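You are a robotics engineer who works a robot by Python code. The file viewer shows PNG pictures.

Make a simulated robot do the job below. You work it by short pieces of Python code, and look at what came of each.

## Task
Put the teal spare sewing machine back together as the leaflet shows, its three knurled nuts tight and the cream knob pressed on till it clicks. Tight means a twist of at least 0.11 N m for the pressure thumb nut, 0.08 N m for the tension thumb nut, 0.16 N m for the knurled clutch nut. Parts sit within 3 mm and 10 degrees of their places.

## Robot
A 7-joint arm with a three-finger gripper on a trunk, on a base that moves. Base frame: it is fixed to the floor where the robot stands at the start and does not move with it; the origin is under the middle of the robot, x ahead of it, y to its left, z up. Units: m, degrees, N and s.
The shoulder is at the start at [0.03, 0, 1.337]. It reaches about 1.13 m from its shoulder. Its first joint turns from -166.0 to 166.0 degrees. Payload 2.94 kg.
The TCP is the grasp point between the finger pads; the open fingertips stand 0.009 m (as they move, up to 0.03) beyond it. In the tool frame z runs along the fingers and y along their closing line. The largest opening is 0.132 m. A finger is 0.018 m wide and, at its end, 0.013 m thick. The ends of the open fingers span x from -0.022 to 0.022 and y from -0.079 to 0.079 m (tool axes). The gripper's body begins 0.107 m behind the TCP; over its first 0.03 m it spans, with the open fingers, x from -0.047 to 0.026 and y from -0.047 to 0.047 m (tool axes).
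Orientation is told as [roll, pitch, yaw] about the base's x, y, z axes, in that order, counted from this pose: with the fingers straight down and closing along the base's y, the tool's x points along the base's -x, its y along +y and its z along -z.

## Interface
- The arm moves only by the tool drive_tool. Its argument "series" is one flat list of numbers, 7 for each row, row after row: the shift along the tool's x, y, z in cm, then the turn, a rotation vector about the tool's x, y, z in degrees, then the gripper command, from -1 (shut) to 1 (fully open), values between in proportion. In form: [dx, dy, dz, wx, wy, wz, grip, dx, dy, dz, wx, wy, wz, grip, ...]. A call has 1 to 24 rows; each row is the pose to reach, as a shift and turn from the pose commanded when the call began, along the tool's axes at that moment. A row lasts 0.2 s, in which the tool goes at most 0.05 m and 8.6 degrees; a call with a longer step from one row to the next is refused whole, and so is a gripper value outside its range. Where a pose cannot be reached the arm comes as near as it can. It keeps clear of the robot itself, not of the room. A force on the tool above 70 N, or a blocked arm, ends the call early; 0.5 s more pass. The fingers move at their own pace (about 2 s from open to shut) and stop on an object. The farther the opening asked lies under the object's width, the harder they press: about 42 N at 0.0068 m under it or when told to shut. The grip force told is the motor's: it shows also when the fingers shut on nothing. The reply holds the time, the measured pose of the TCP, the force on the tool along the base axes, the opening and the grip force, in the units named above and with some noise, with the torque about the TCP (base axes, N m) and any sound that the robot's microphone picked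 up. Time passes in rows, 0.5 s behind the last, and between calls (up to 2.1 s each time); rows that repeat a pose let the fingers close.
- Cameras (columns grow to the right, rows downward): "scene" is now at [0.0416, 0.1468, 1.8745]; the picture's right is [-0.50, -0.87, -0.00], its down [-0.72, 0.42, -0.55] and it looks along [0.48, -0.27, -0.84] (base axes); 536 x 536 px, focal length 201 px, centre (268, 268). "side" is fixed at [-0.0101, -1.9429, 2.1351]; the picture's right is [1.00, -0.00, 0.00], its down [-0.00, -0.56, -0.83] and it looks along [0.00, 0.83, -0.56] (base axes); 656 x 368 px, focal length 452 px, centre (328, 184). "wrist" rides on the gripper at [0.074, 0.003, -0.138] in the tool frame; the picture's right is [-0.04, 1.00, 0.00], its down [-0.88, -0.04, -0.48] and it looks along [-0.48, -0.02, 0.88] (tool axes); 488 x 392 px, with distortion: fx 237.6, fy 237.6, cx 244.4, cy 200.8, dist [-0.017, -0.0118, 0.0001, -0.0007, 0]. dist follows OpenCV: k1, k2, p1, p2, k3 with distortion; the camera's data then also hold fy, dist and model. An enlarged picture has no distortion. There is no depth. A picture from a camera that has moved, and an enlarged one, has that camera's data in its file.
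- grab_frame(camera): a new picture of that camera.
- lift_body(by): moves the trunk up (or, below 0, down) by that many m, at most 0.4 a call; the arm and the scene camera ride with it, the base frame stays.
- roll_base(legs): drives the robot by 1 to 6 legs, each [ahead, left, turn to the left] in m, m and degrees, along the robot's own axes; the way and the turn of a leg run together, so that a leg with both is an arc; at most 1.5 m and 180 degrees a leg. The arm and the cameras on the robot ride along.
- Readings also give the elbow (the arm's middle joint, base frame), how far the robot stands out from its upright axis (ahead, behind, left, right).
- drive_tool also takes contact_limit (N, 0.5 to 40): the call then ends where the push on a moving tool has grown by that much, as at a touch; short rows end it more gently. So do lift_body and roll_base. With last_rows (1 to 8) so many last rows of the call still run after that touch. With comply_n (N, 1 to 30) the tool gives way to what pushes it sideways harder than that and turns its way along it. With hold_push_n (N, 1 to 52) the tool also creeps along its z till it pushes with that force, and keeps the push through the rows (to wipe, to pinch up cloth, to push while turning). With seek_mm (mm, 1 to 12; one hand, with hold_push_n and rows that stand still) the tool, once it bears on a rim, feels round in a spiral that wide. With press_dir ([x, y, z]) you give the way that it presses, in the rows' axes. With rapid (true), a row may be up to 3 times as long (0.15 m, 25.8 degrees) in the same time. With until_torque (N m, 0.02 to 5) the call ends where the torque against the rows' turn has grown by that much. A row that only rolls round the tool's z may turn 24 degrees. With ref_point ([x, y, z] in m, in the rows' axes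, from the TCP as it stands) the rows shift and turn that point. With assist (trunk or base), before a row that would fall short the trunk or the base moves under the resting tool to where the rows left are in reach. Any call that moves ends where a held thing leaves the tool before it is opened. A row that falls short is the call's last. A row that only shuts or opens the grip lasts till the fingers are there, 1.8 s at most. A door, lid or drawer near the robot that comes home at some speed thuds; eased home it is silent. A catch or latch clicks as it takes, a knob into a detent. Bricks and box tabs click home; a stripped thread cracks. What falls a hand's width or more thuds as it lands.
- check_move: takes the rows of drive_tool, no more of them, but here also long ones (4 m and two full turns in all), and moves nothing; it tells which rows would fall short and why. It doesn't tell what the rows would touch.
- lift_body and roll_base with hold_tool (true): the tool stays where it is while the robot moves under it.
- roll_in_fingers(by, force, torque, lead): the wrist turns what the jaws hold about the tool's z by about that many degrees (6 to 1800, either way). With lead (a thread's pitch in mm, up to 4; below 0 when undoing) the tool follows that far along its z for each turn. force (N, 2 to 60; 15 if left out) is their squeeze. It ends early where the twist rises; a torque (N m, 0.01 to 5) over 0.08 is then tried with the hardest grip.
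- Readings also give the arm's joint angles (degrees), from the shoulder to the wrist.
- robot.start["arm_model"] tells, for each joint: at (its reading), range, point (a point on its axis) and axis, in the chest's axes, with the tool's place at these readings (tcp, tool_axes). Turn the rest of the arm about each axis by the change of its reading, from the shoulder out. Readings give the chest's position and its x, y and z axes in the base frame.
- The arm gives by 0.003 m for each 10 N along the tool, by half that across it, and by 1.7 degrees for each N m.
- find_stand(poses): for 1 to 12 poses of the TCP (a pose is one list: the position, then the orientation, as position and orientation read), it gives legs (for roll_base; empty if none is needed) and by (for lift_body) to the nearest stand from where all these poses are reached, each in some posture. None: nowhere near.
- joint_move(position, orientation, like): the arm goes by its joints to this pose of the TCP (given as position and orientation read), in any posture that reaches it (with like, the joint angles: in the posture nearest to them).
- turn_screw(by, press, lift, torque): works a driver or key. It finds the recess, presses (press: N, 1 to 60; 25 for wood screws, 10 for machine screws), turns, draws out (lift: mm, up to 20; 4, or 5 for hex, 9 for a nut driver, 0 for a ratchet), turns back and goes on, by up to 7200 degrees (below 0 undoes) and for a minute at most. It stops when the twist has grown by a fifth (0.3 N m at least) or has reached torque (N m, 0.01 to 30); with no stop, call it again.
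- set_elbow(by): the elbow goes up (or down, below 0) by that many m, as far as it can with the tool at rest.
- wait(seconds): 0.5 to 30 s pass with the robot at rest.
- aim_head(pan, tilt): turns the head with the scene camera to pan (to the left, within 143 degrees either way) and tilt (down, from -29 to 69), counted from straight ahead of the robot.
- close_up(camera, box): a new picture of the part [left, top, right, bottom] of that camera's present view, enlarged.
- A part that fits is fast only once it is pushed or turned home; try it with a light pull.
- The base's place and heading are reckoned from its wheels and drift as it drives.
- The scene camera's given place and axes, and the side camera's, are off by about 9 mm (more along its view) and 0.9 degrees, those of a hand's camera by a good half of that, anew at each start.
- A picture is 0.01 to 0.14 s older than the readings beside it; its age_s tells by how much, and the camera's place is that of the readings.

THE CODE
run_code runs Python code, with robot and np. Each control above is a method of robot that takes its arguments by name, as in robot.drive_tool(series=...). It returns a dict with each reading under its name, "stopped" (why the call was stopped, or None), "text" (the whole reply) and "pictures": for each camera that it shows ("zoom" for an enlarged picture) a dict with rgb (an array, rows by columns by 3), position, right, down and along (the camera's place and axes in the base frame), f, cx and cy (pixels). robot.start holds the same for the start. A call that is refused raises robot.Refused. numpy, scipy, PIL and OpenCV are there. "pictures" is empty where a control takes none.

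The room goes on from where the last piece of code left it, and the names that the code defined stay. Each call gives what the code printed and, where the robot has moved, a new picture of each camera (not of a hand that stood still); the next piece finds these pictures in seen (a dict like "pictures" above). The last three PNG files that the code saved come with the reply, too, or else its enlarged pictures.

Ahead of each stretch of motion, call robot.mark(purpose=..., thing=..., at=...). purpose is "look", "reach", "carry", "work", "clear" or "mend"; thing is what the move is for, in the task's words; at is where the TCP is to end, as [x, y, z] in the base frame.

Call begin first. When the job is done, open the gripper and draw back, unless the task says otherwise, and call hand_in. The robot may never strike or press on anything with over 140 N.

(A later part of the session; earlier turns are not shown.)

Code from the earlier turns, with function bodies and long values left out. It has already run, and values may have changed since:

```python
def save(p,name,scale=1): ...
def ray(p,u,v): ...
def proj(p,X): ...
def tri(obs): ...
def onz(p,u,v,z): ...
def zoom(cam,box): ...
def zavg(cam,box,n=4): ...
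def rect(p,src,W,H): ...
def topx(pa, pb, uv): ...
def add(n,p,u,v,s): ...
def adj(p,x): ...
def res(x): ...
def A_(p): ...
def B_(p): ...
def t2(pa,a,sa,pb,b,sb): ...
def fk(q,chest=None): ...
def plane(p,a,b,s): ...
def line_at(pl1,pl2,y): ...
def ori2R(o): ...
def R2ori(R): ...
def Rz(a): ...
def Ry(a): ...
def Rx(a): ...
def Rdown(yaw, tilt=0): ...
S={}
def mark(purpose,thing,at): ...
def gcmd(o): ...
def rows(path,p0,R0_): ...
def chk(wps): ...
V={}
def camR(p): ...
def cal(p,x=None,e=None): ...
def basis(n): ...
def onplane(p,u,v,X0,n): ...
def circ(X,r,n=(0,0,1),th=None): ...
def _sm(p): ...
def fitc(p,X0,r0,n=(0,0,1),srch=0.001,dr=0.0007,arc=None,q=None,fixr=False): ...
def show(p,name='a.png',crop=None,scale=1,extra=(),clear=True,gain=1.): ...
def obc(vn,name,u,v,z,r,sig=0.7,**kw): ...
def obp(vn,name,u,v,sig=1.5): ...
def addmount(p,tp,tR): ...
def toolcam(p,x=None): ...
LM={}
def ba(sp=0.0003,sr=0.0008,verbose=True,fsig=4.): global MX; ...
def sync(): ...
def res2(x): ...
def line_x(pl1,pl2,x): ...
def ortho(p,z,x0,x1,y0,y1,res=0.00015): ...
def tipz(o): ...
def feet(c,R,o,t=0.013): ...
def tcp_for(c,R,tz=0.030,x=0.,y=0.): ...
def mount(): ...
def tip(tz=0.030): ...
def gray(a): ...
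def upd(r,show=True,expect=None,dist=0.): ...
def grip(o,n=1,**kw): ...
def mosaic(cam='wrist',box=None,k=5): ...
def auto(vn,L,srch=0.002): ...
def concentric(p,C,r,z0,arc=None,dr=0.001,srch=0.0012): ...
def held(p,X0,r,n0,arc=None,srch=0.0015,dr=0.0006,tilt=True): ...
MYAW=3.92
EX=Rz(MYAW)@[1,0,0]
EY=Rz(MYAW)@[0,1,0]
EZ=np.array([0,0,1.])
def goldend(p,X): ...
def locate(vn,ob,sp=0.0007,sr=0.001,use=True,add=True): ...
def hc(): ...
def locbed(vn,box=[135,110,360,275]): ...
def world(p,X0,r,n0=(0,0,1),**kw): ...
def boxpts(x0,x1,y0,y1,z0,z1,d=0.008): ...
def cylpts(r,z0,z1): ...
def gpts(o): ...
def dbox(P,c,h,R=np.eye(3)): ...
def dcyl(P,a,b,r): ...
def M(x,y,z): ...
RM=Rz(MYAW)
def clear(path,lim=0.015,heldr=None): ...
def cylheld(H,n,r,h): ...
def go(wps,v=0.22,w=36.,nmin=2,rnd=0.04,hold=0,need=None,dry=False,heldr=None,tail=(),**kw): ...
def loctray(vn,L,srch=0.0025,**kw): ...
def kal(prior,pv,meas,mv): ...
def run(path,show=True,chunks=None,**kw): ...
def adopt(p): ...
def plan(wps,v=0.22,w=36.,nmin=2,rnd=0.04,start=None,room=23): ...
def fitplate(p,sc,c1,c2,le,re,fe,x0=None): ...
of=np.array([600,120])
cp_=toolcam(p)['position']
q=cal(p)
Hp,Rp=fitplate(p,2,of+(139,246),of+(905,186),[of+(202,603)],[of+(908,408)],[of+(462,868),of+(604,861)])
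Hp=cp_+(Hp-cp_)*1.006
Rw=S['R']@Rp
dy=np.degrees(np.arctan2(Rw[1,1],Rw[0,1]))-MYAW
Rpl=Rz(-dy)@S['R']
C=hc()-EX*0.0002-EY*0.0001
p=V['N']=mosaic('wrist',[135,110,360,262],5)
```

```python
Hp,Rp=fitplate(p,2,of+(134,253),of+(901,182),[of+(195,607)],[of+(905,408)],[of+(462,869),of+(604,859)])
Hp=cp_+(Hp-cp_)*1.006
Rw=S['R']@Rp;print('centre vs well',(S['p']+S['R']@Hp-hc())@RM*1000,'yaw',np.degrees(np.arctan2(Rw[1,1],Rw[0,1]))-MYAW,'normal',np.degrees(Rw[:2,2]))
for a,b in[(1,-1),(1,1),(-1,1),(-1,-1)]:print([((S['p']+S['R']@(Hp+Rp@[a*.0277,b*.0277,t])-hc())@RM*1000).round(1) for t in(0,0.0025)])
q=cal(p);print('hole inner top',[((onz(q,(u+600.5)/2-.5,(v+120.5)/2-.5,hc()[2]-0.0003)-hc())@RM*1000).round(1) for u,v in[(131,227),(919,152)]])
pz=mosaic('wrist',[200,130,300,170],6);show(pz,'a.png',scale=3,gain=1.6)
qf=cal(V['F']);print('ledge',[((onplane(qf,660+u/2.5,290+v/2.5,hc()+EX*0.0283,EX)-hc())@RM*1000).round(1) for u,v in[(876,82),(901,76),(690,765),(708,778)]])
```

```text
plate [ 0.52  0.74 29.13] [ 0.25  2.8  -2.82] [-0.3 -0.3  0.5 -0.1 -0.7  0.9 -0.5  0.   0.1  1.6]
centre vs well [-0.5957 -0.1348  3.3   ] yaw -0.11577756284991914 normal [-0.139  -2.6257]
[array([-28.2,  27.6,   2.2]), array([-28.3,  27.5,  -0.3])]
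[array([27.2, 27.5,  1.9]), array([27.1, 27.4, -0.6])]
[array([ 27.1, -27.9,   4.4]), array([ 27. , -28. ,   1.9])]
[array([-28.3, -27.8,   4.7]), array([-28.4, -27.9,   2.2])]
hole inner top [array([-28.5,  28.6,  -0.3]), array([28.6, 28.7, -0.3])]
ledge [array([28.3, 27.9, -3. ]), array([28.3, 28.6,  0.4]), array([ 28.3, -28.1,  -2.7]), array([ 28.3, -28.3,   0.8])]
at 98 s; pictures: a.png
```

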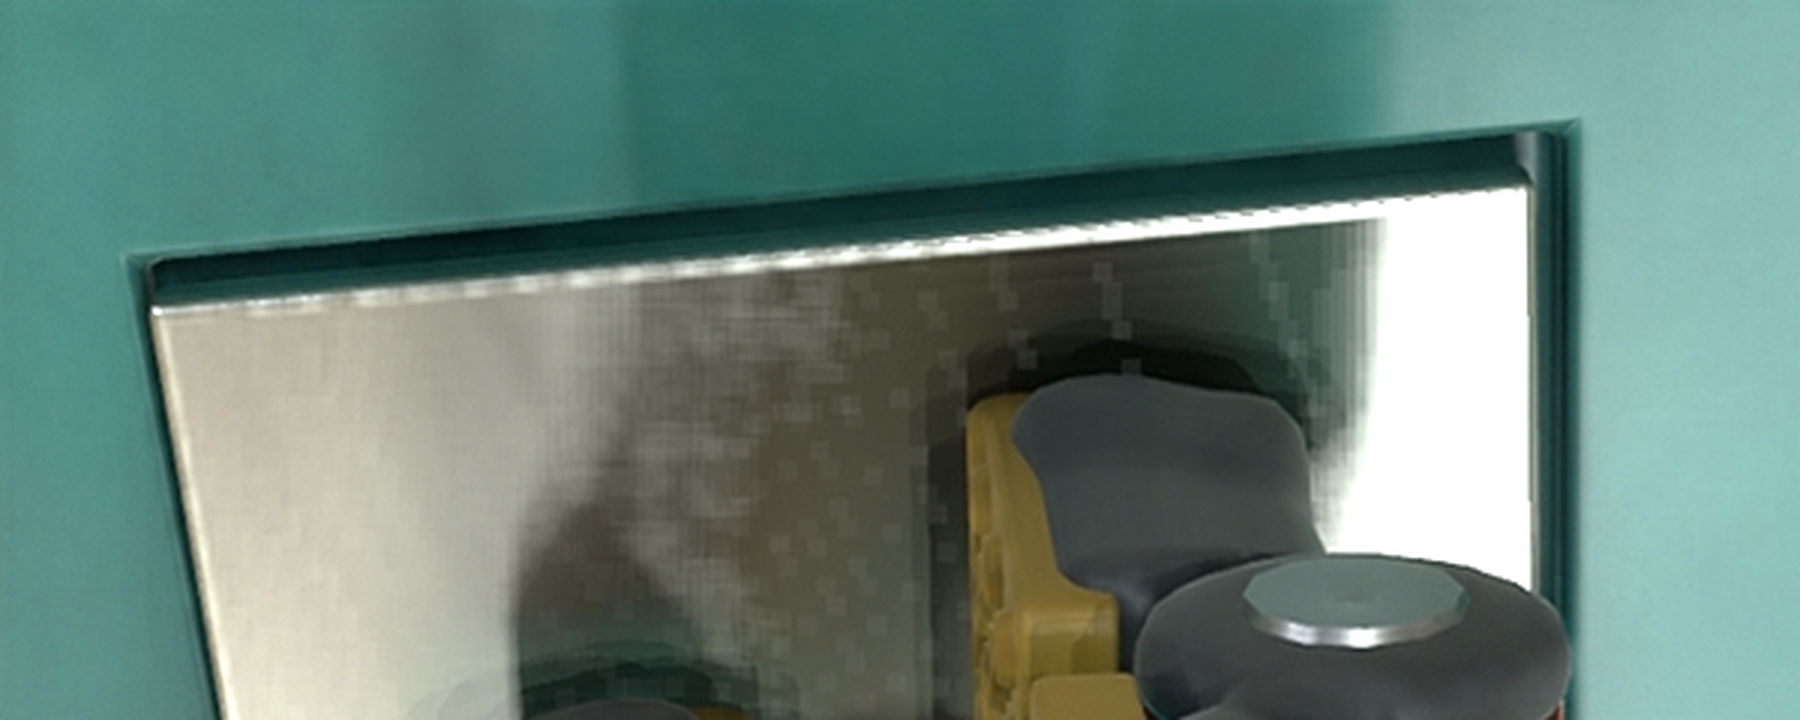

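```python
S['c']=S['p'].copy();P_=S['p'].copy();RR=S['R']
d=EX*0.00065+EY*0.00015
r=run([(P_+d*0.6+EZ*0.0002,RR,S['g']),(P_+d+EZ*0.0002,RR,S['g']),(P_+d,RR,S['g'])]+[(P_+d-EZ*z,RR,S['g']) for z in(0.0006,0.0012,0.0018,0.0024,0.0028,0.0028)],contact_limit=5)
p=V['N']=mosaic('wrist',[135,110,360,262],5)
locate('N',[(n,goldend(p,LM[n])) for n in('g1','g2','g3','g4')],add=False,sp=0.001)
print('centre vs well',(S['p']+S['R']@Hp-hc())@RM*1000)
show(p,'a.png',crop=(300,60,850,580),scale=2)
```

```text
t 100.0 p [0.7399, 0.2066, 0.8499] o [0.2, -5.2, -89.0] F [-0.3, -0.2, 3.0] T [0.1, 0.1, 0.04] open 0.01 gf 23.1 stop None []
   meas err mm [-0.4  0.6  1.5] q [-50.8  36.1  29.5  65.9  -4.4  52.2 142.5] elbow [0.525, -0.0349, 1.3622]
loc N [0.67 0.15 0.38] [0.   0.01 0.02] {'g1': 0.1, 'g2': 0.1, 'g3': 0.1, 'g4': 0.1}
centre vs well [0.4652 0.5335 1.8402]
at 100 s; pictures: scene, wrist, side, a.png
```

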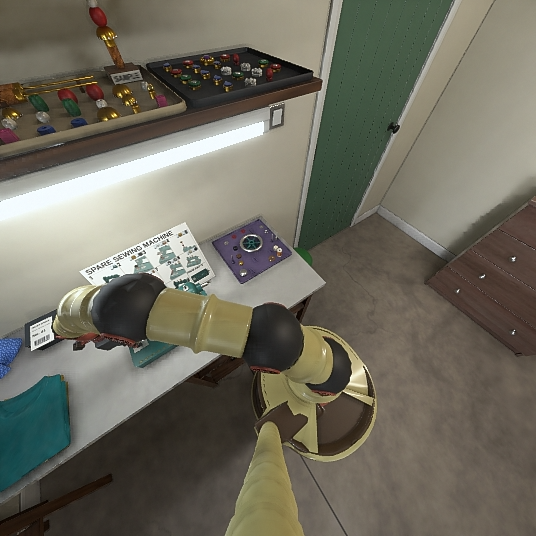

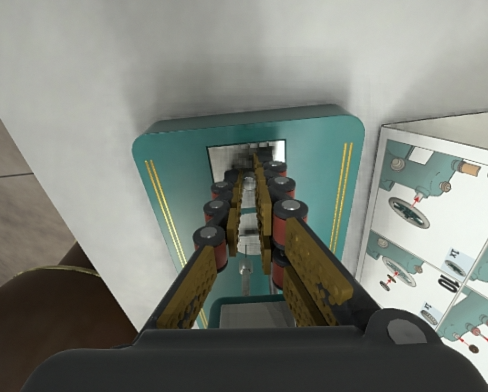

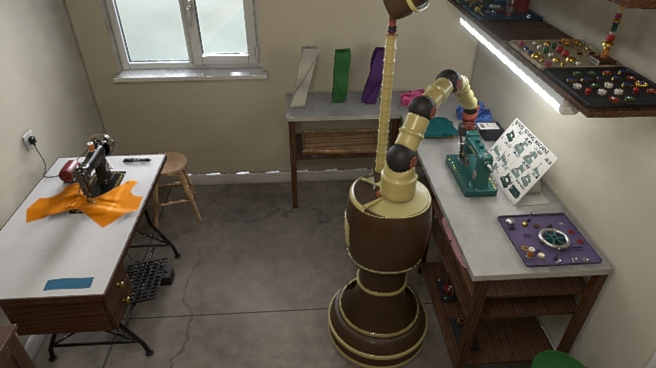

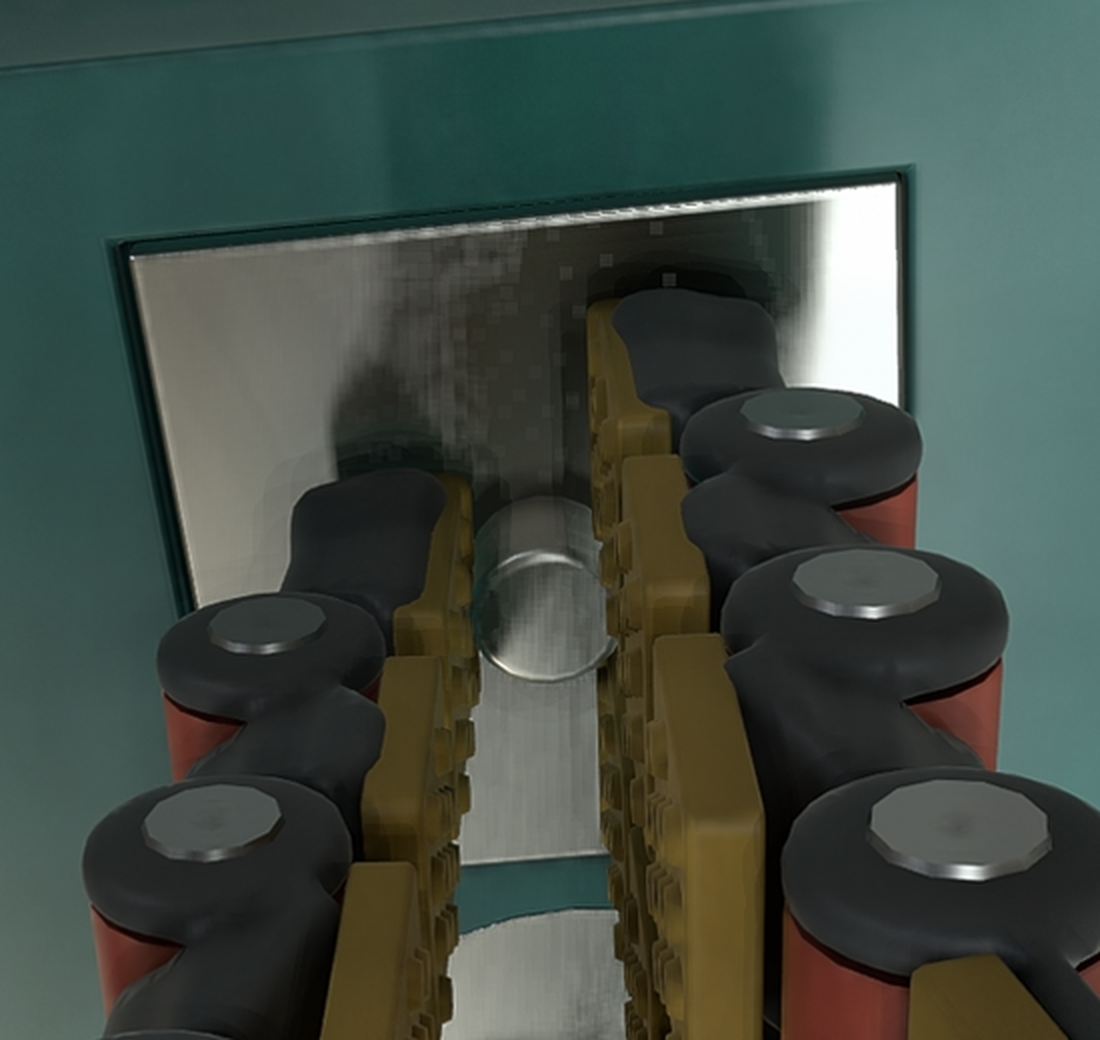

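```python
Hp,Rp=fitplate(p,2,of+(129,256),of+(899,180),[of+(192,608)],[of+(904,408)],[of+(462,866),of+(604,856)])
Hp=cp_+(Hp-cp_)*1.006
Rw=S['R']@Rp;print('centre vs well',(S['p']+S['R']@Hp-hc())@RM*1000,'yaw',np.degrees(np.arctan2(Rw[1,1],Rw[0,1]))-MYAW,'normal',np.degrees(Rw[:2,2]))
for a,b in[(1,-1),(1,1),(-1,1),(-1,-1)]:print([((S['p']+S['R']@(Hp+Rp@[a*.0277,b*.0277,t])-hc())@RM*1000).round(1) for t in(0,0.0028)])
pz=mosaic('wrist',[200,130,300,170],6);show(pz,'a.png',scale=3,gain=1.6)
save(zavg('side',[440,145,476,175],3),'b.png',2)
```

```text
plate [ 0.75  0.61 28.73] [ 0.52  3.72 -3.07] [-0.5 -0.4  0.6 -0.  -1.   1.1 -0.8  0.1  0.3  2.2]
centre vs well [0.3493 0.8161 2.2177] yaw 0.1330675671652548 normal [-0.4766 -1.6835]
[array([-27.4,  28.4,   1.7]), array([-27.5,  28.4,  -1.1])]
[array([28. , 28.6,  1.1]), array([27.9, 28.5, -1.7])]
[array([ 28.1, -26.8,   2.7]), array([ 28.1, -26.9,  -0.1])]
[array([-27.3, -26.9,   3.3]), array([-27.3, -27. ,   0.5])]
at 100 s; pictures: a.png, b.png
```

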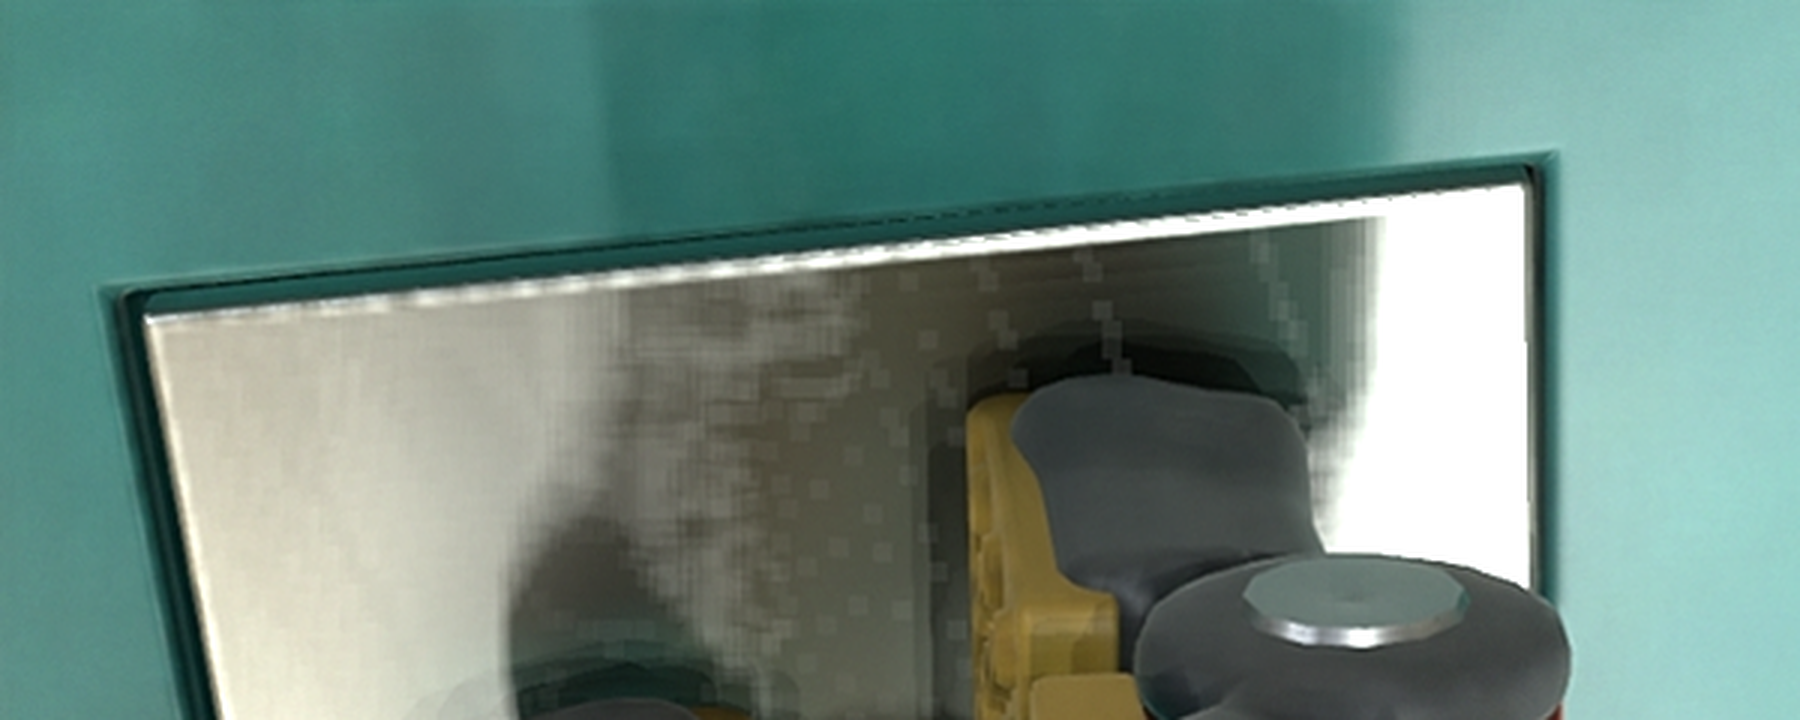

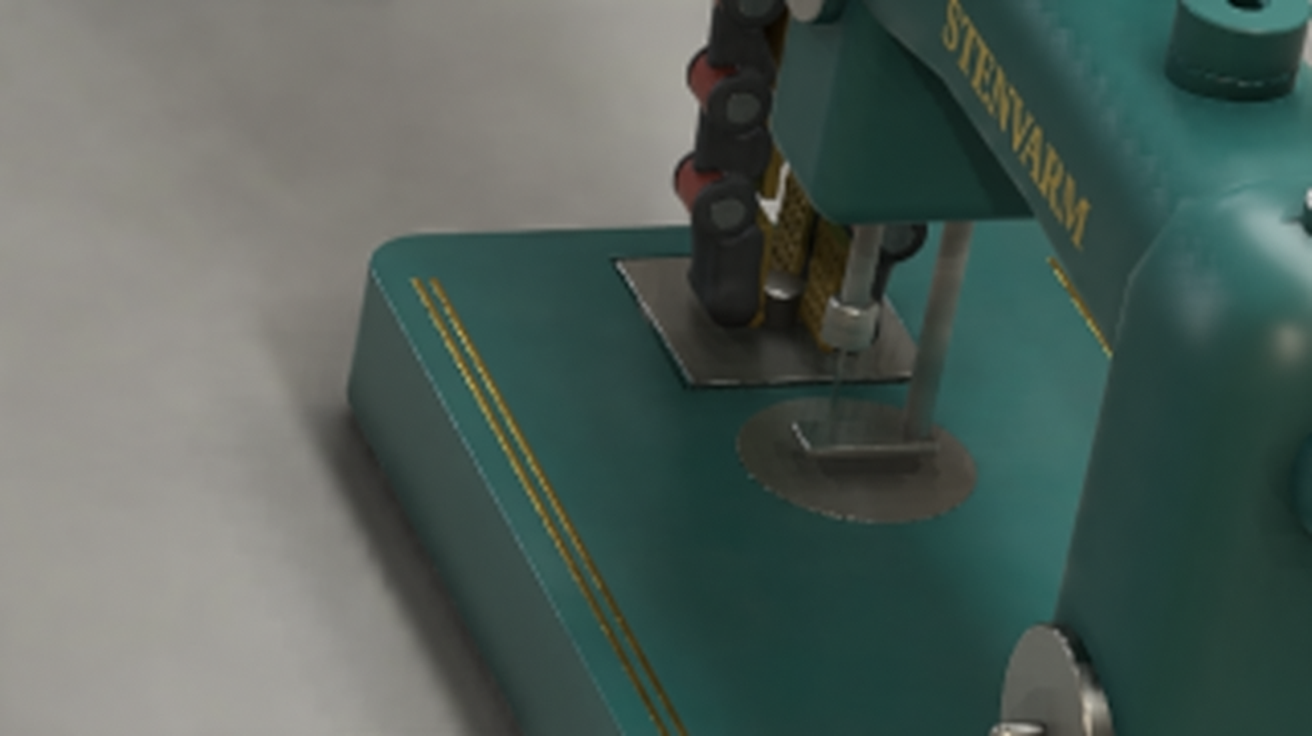

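```python
P_=S['c'].copy();RR=S['R']
d=-EX*0.00025-EY*0.00075
r=run([(P_+d*0.5+EZ*0.0005,RR,S['g']),(P_+d+EZ*0.0005,RR,S['g']),(P_+d,RR,S['g'])]+[(P_+d-EZ*z,RR,S['g']) for z in(0.0005,0.001,0.0014,0.0014,0.0014)],contact_limit=6)
p=V['N']=mosaic('wrist',[135,110,360,262],5)
locate('N',[(n,goldend(p,LM[n])) for n in('g1','g2','g3','g4')],add=False,sp=0.001)
print('centre vs well',(S['p']+S['R']@Hp-hc())@RM*1000)
show(p,'a.png',crop=(300,60,850,580),scale=2,gain=1.3)
```

```text
t 101.8 p [0.74, 0.2061, 0.8498] o [0.1, -5.0, -89.0] F [-1.1, 0.8, 4.5] T [0.13, 0.03, 0.0] open 0.01 gf 23.5 stop None ['mean force: [-1.13, 1.57, 4.23]']
   meas err mm [0.3 0.5 1.7] q [-50.7  35.9  29.6  66.   -4.3  52.1 142.4] elbow [0.525, -0.0349, 1.3622]
loc N [0.22 0.2  0.88] [ 0.   -0.01 -0.03] {'g1': 0.0, 'g2': 0.2, 'g3': 0.1, 'g4': 0.1}
centre vs well [0.363  0.3643 2.1153]
at 102 s; pictures: scene, wrist, side, a.png
```

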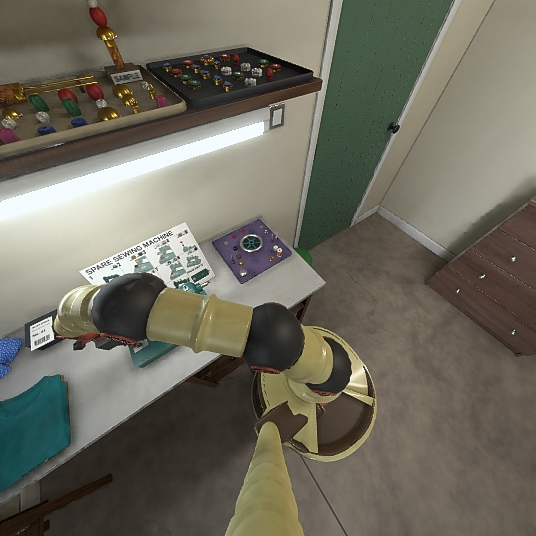

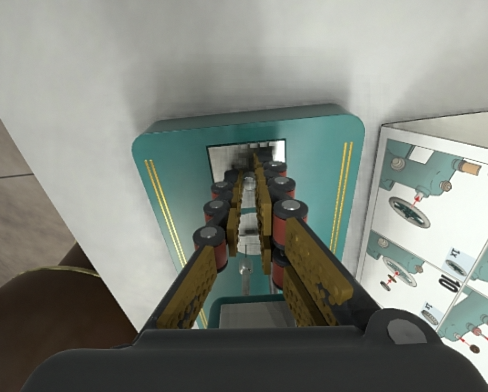

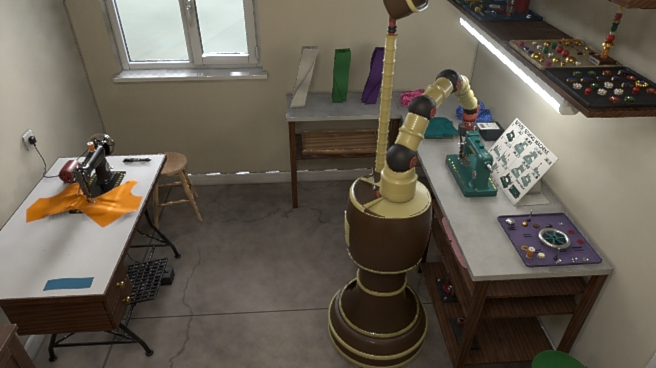

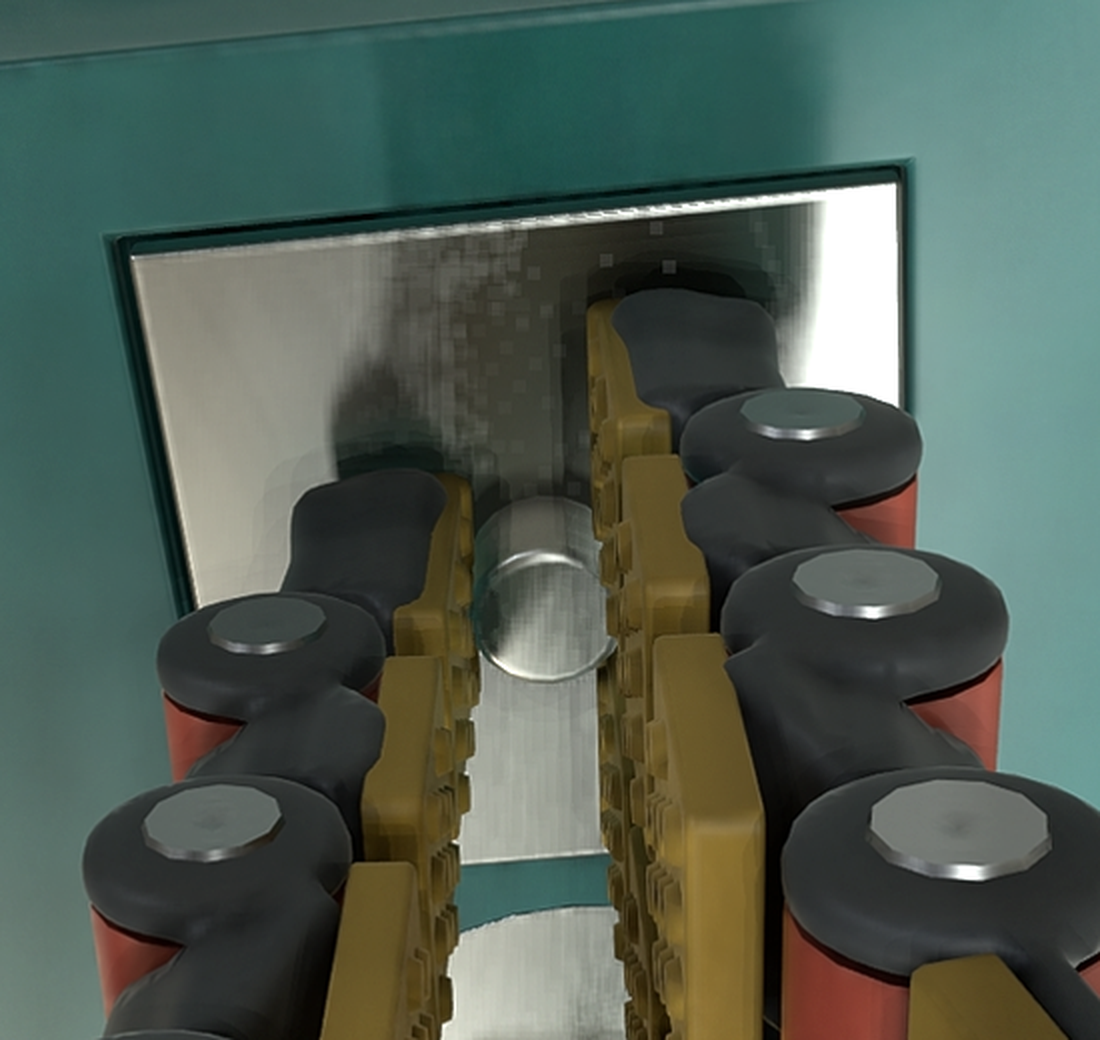

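```python
P_=S['c'].copy();RR=S['R']
mark('clear','slide plate',P_+[0,0.006,0.03])
run([(P_+EZ*0.0012,RR,S['g']),(P_+EZ*0.0012,RR,0.02),(P_+EZ*0.0012,RR,0.02)]+[(P_+EZ*z+EY*(z-0.0012)*0.3,RR,0.02) for z in(0.004,0.012,0.022,0.029,0.031)])
p=V['N']=mosaic('wrist',[135,100,360,262],5)
locate('N',[(n,goldend(p,LM[n])) for n in('g1','g2','g3','g4')],add=False,sp=0.001)
show(p,'a.png',crop=(300,30,850,550),scale=2,gain=1.3)
save(zavg('side',[440,145,476,175],3),'b.png',2)
```

```text
t 104.2 p [0.7383, 0.2147, 0.8781] o [0.6, -5.5, -89.2] F [0.0, -0.5, -1.0] T [0.0, 0.0, 0.05] open 0.02 gf 0.0 stop None []
   meas err mm [-1.2 -0.3 -1.6] q [-51.5  34.7  28.4  65.7  -4.7  54.8 143.2] elbow [0.5122, -0.0373, 1.3764]
loc N [ 0.47 -0.34 -0.57] [-0.   -0.01 -0.02] {'g1': 0.1, 'g2': 0.1, 'g3': 0.1, 'g4': 0.1}
at 104 s; pictures: scene, wrist, side, a.png, b.png
```

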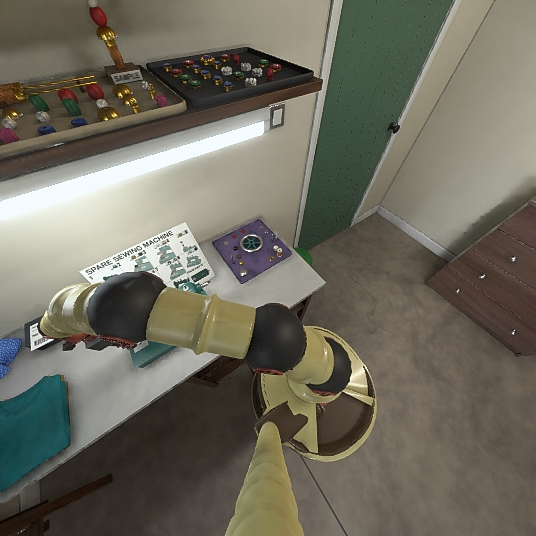

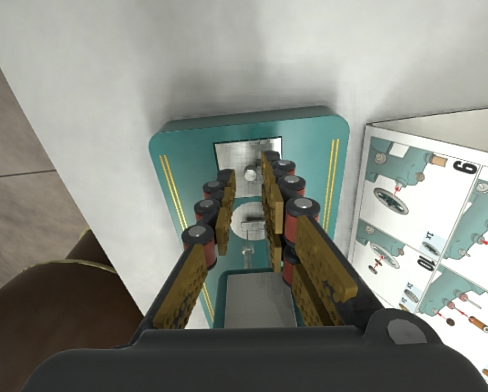

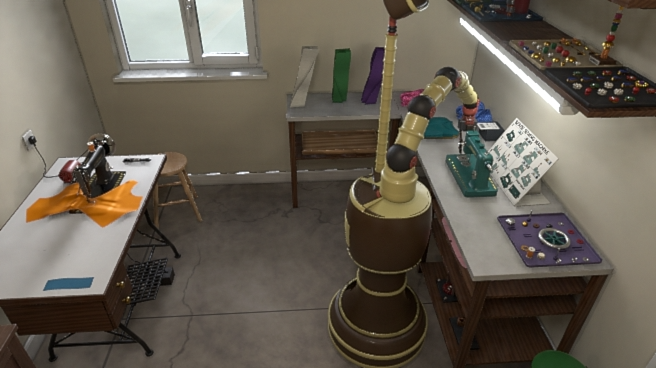

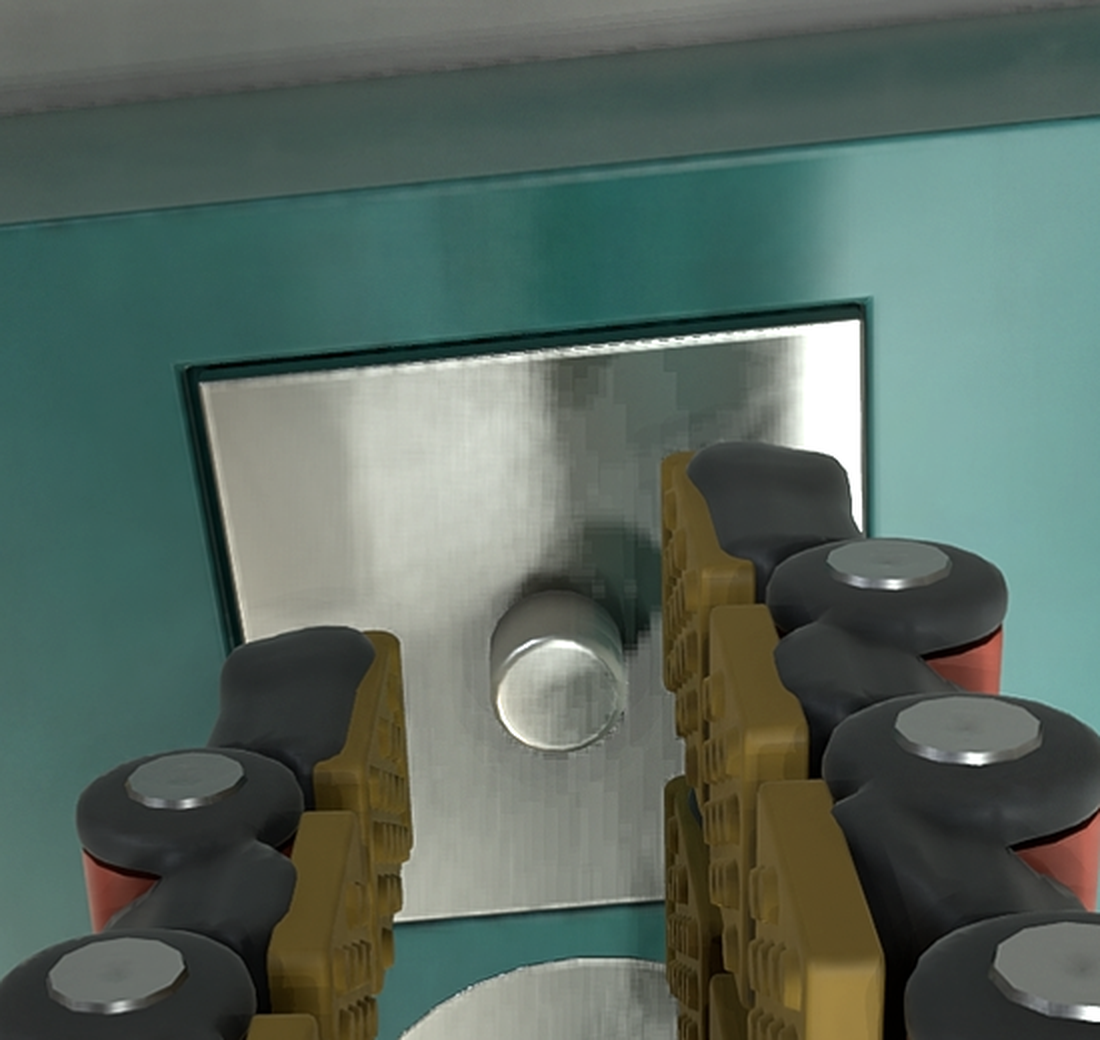

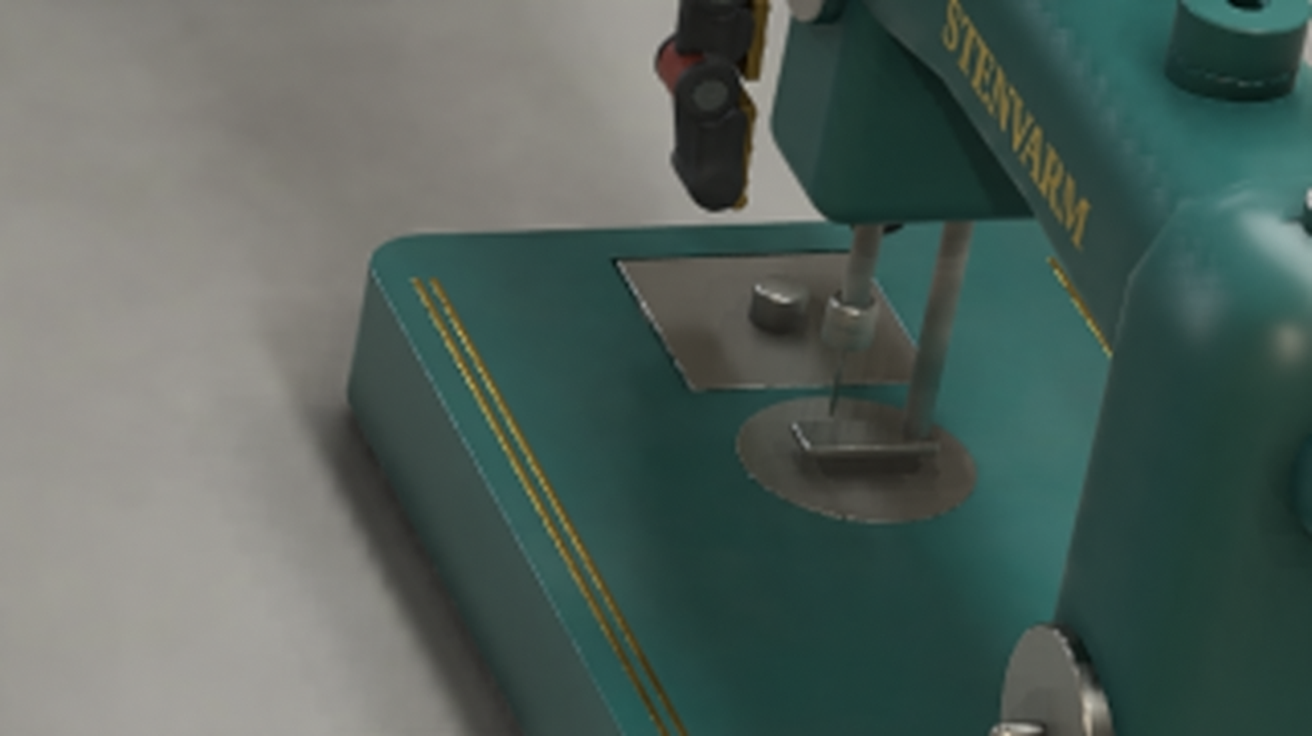

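```python
Rg=Rdown(-110,0);cg=LM['pspring'].copy();print(cg)
mark('reach','pressure spring',tcp_for(cg-[0,0,0.008],Rg))
go([([0.72,0.232,0.90],Rpl),([0.615,0.235,0.95],Rpl,0.021),([0.61,-0.2,0.96],Rdown(-95,3)),([0.82,-0.50,0.94],Rdown(-105,0)),(tcp_for(cg+[0,0,0.08],Rg),Rg),(tcp_for(cg+[0,0,0.014],Rg),Rg)],v=0.245,w=40,rnd=0.10,hold=1,need=0.0)
p=V['S']=mosaic('wrist',[100,30,440,260],5)
q=cal(p);show(p,'a.png',extra=[proj(q,LM[n]) for n in('pspring','hold2','pin2','tspring','discA','spool','washer')])
```

```text
[ 0.9542 -0.5797  0.8044]
clearance {'pin2': (0.0097, 33), 'pspring': (0.0128, 33)} rows 34
t 107.8 p [0.6266, -0.1976, 0.9572] o [0.1, -3.0, -94.7] F [1.0, 0.9, 0.2] T [0.01, -0.02, 0.01] open 0.0212 gf 0.1 stop None []
t 112.3 p [0.9529, -0.5819, 0.8492] o [0.0, 0.2, -110.4] F [-0.1, 0.3, 0.4] T [-0.01, -0.01, -0.03] open 0.0212 gf 0.0 stop None []
   meas err mm [-1.2 -1.8 -0.2] q [22.7 38.4 27.9 63.7  0.3 49.6 87.3] elbow [0.6328, -0.4467, 1.3547]
at 112 s; pictures: scene, wrist, side, a.png
```

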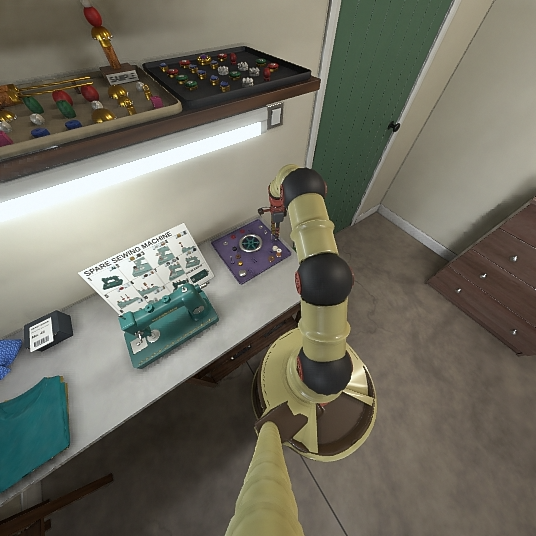

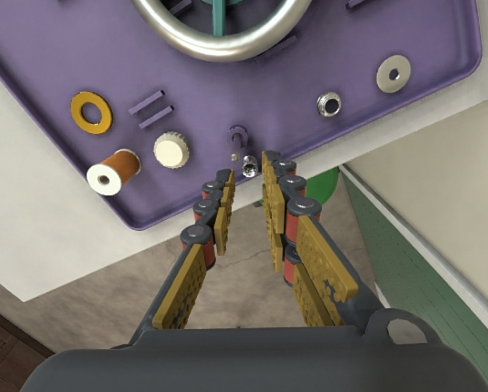

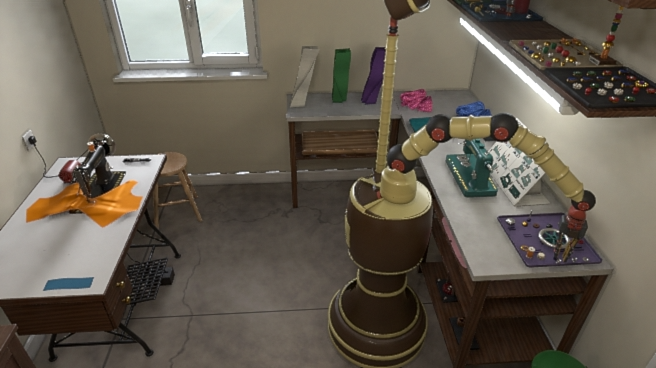

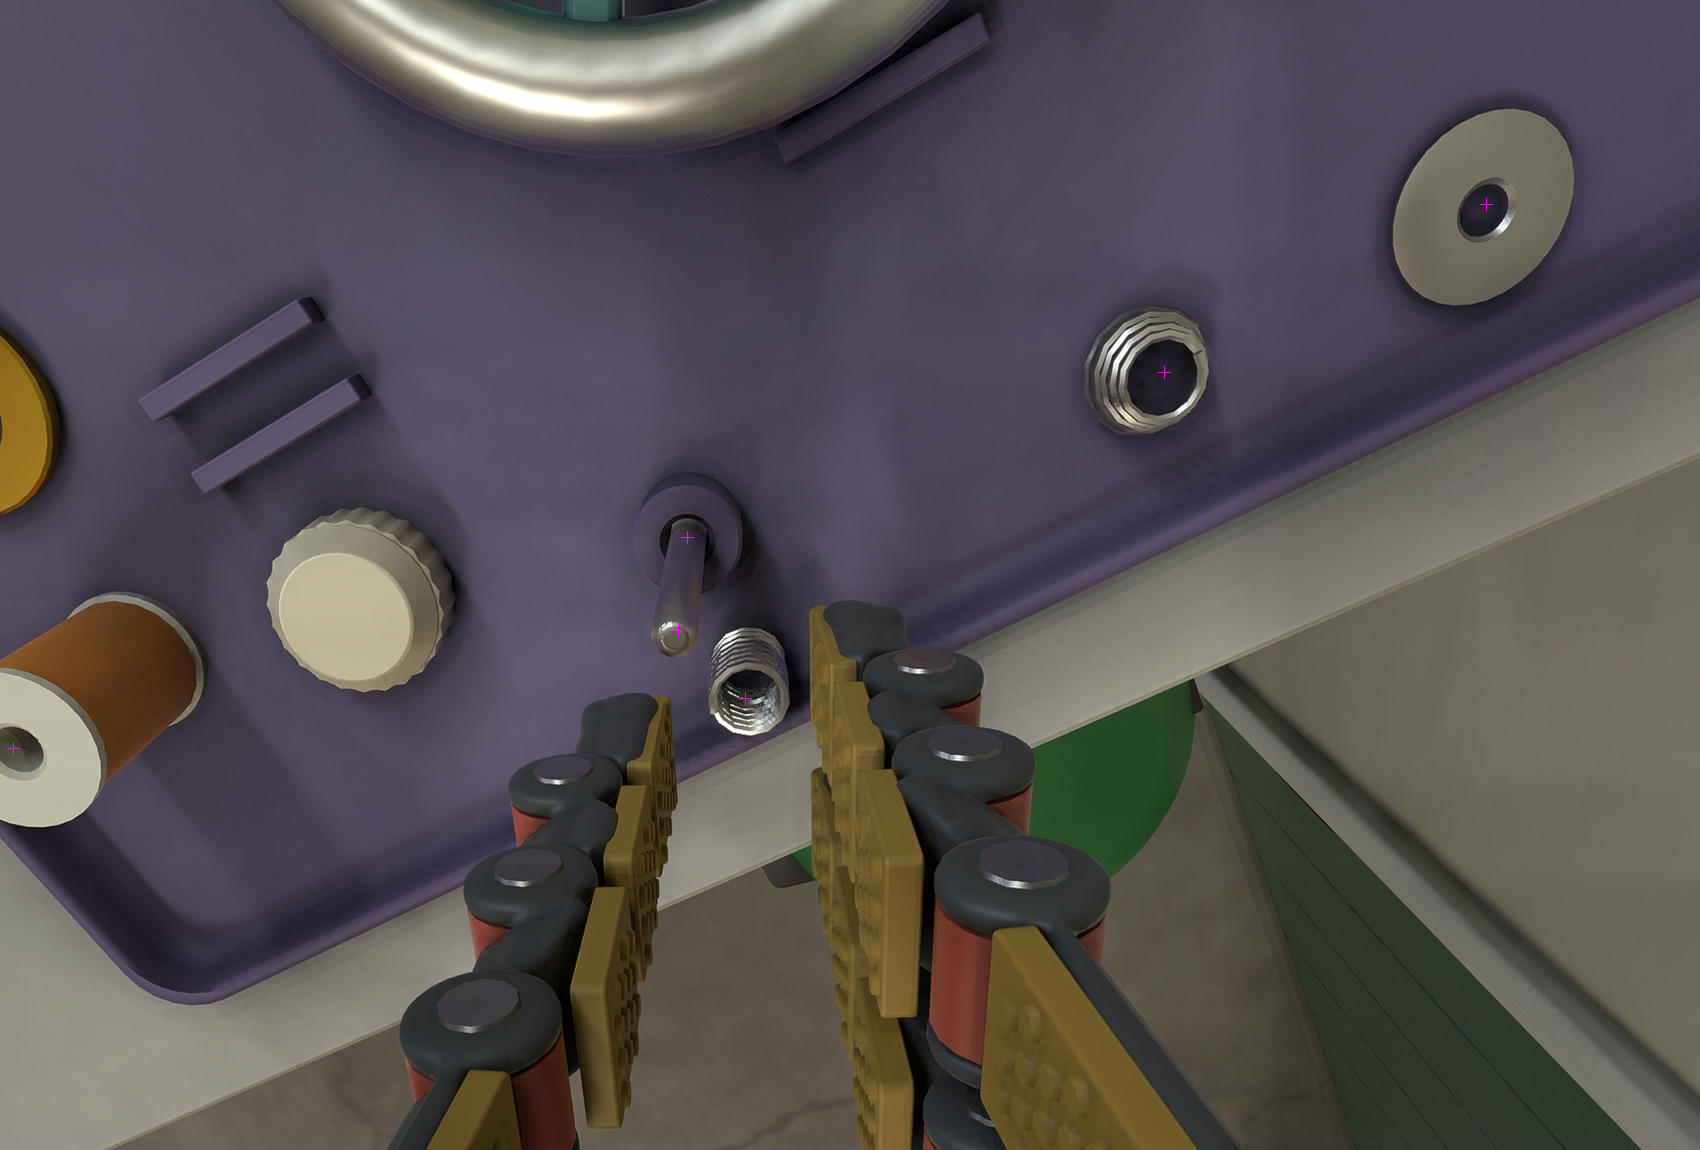

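```python
auto('S',[('discA',.0129),('hold2',.0089),('spool',.0126)])
obc('S','pspring',748,700,0.8044,0.0067,dr=0.0003);obp('S','pin2',673,637)
obc('S','knob',345,617,0.797,0.0105,dr=0.001);obc('A','knob',442,643,0.797,0.0105,dr=0.001)
obc('S','tspring',1164,377,0.7928,0.0051,dr=0.0003)
s=ba(sp=0.0007,sr=0.0012,verbose=False);adopt(V['S'])
for n in('pspring','hold2','pin2','tspring','discA','knob','cnut','pnut','red1','washer','g1'):print(n,LM[n])
pa=plane(cal(V['K']),(305,60),(452,900),1);pb=plane(cal(V['S']),(1690,297),(300,965),1)
for x in(0.88,0.95,1.05):print('rim',line_x(pa,pb,x))
print(concentric(V['S'],LM['pspring'],0.0067,0.784,arc=(200,340),dr=0.0002))
show(V['S'],'a.png',crop=(600,440,900,780),scale=3)
```

```text
S discA [-0.7 -0.4  0. ] 25.84
S hold2 [-0.3 -0.5  0. ] 17.9
S spool [-0.2 -0.5  0. ] 25.5
S pspring [ 0.9548 -0.58    0.8044] 12.8 [749.2 699. ]
S knob [ 0.8972 -0.5434  0.797 ] 21.72 [344.1 618. ]
A knob [ 0.8988 -0.5433  0.797 ] 21.95 [441.6 645.2]
S tspring [ 1.0316 -0.5601  0.7928] 10.73 [1162.   377.9]
mount mm [-1.52  1.98 -2.16] +- [0.33 0.53 0.78] deg [-0.147 -0.535 -0.155] +- [0.1   0.088 0.097] cost 61.7 n 300
tips {'A': (0.1323, np.float64(0.0091)), 'B': (0.05, np.float64(0.0307)), 'C': (0.0418, np.float64(0.0305))}
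pspring [ 0.9546 -0.5801  0.8028]
hold2 [ 0.9546 -0.5541  0.7935]
pin2 [ 0.9547 -0.554   0.844 ]
tspring [ 1.032  -0.5598  0.7926]
discA [ 1.0834 -0.5569  0.7852]
knob [ 0.8978 -0.5427  0.7986]
cnut [ 0.8437 -0.3153  0.7965]
pnut [ 0.9051 -0.3325  0.7957]
red1 [ 1.1082 -0.4451  0.7861]
washer [ 0.8504 -0.4897  0.7856]
g1 [0.6633 0.2202 0.8183]
rim [ 0.88   -0.5945  0.8032]
rim [ 0.95   -0.5878  0.8051]
rim [ 1.05   -0.5781  0.8079]
(array([ 0.9547, -0.5802,  0.785 ]), np.float64(13.43))
at 112 s; pictures: a.png
```

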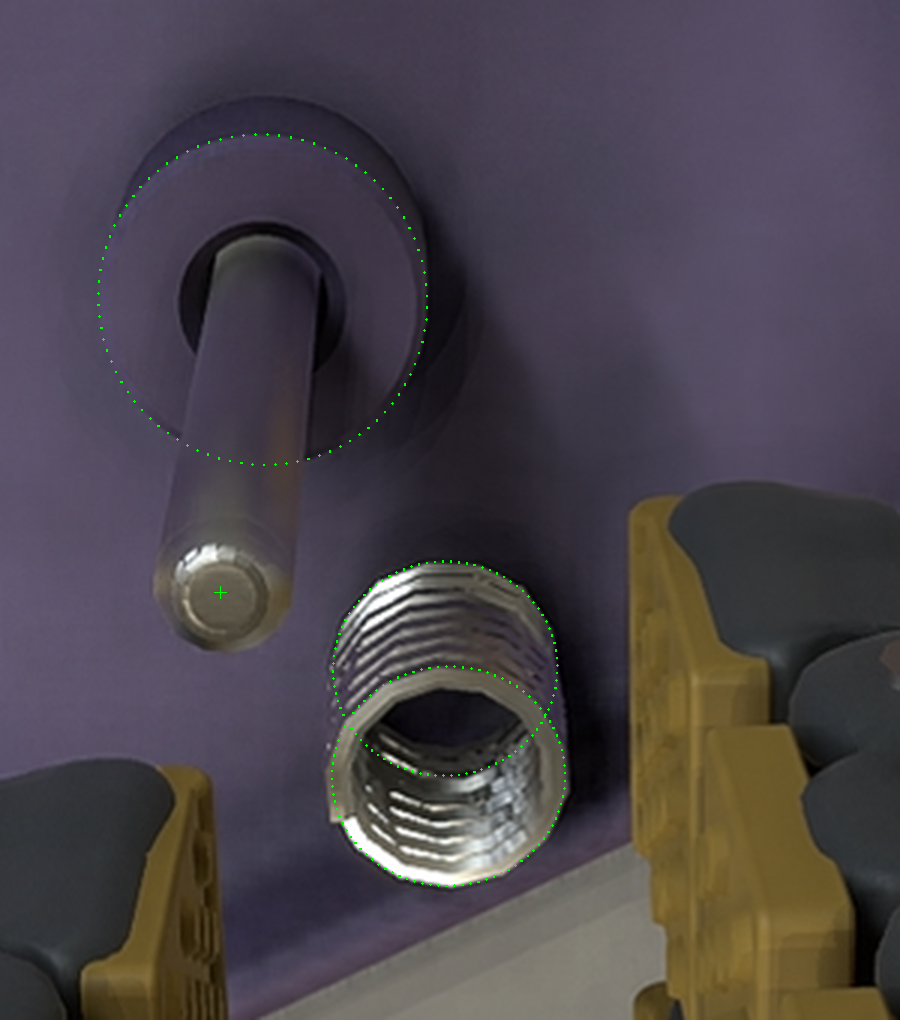

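```python
cg=np.array([LM['pspring'][0],LM['pspring'][1],0.7968])
r=go([(tcp_for(cg,Rg,y=0.0004),Rg)],v=0.03,hold=2,contact_limit=3)
p=V['T']=mosaic('wrist',[205,140,290,210],6)
X,rr,_=fitc(p,LM['pspring'],0.0065,srch=0.002,dr=0.0003);d=S['R'].T@(X-S['p'])*1000;print('in tool',d)
if not r['stopped'] and abs(d[0])<1.5 and abs(d[1])<2:
    grip(0.009,2)
    p=V['T']=mosaic('wrist',[205,140,290,210],6)
show(p,'a.png',scale=2)
```

```text
t 114.1 p [0.9532, -0.5811, 0.8276] o [-0.1, -0.4, -109.9] F [0.2, 0.2, 0.7] T [-0.01, 0.0, 0.03] open 0.0212 gf 0.1 stop None ['mean force: [-0.17, -0.01, -0.28]']
   meas err mm [-1.2 -1.2  0.4] q [22.5 40.1 28.4 63.  -0.3 48.3 87.5] elbow [0.6401, -0.4487, 1.345]
in tool [ 0.8924  0.7003 24.2492]
t 115.6 p [0.9534, -0.5809, 0.8276] o [-0.3, -0.2, -109.9] F [0.1, -0.2, -0.6] T [-0.01, -0.03, -0.02] open 0.0131 gf 20.7 stop None ['mean force: [0.02, -0.25, 0.12]']
at 116 s; pictures: scene, wrist, side, a.png
```

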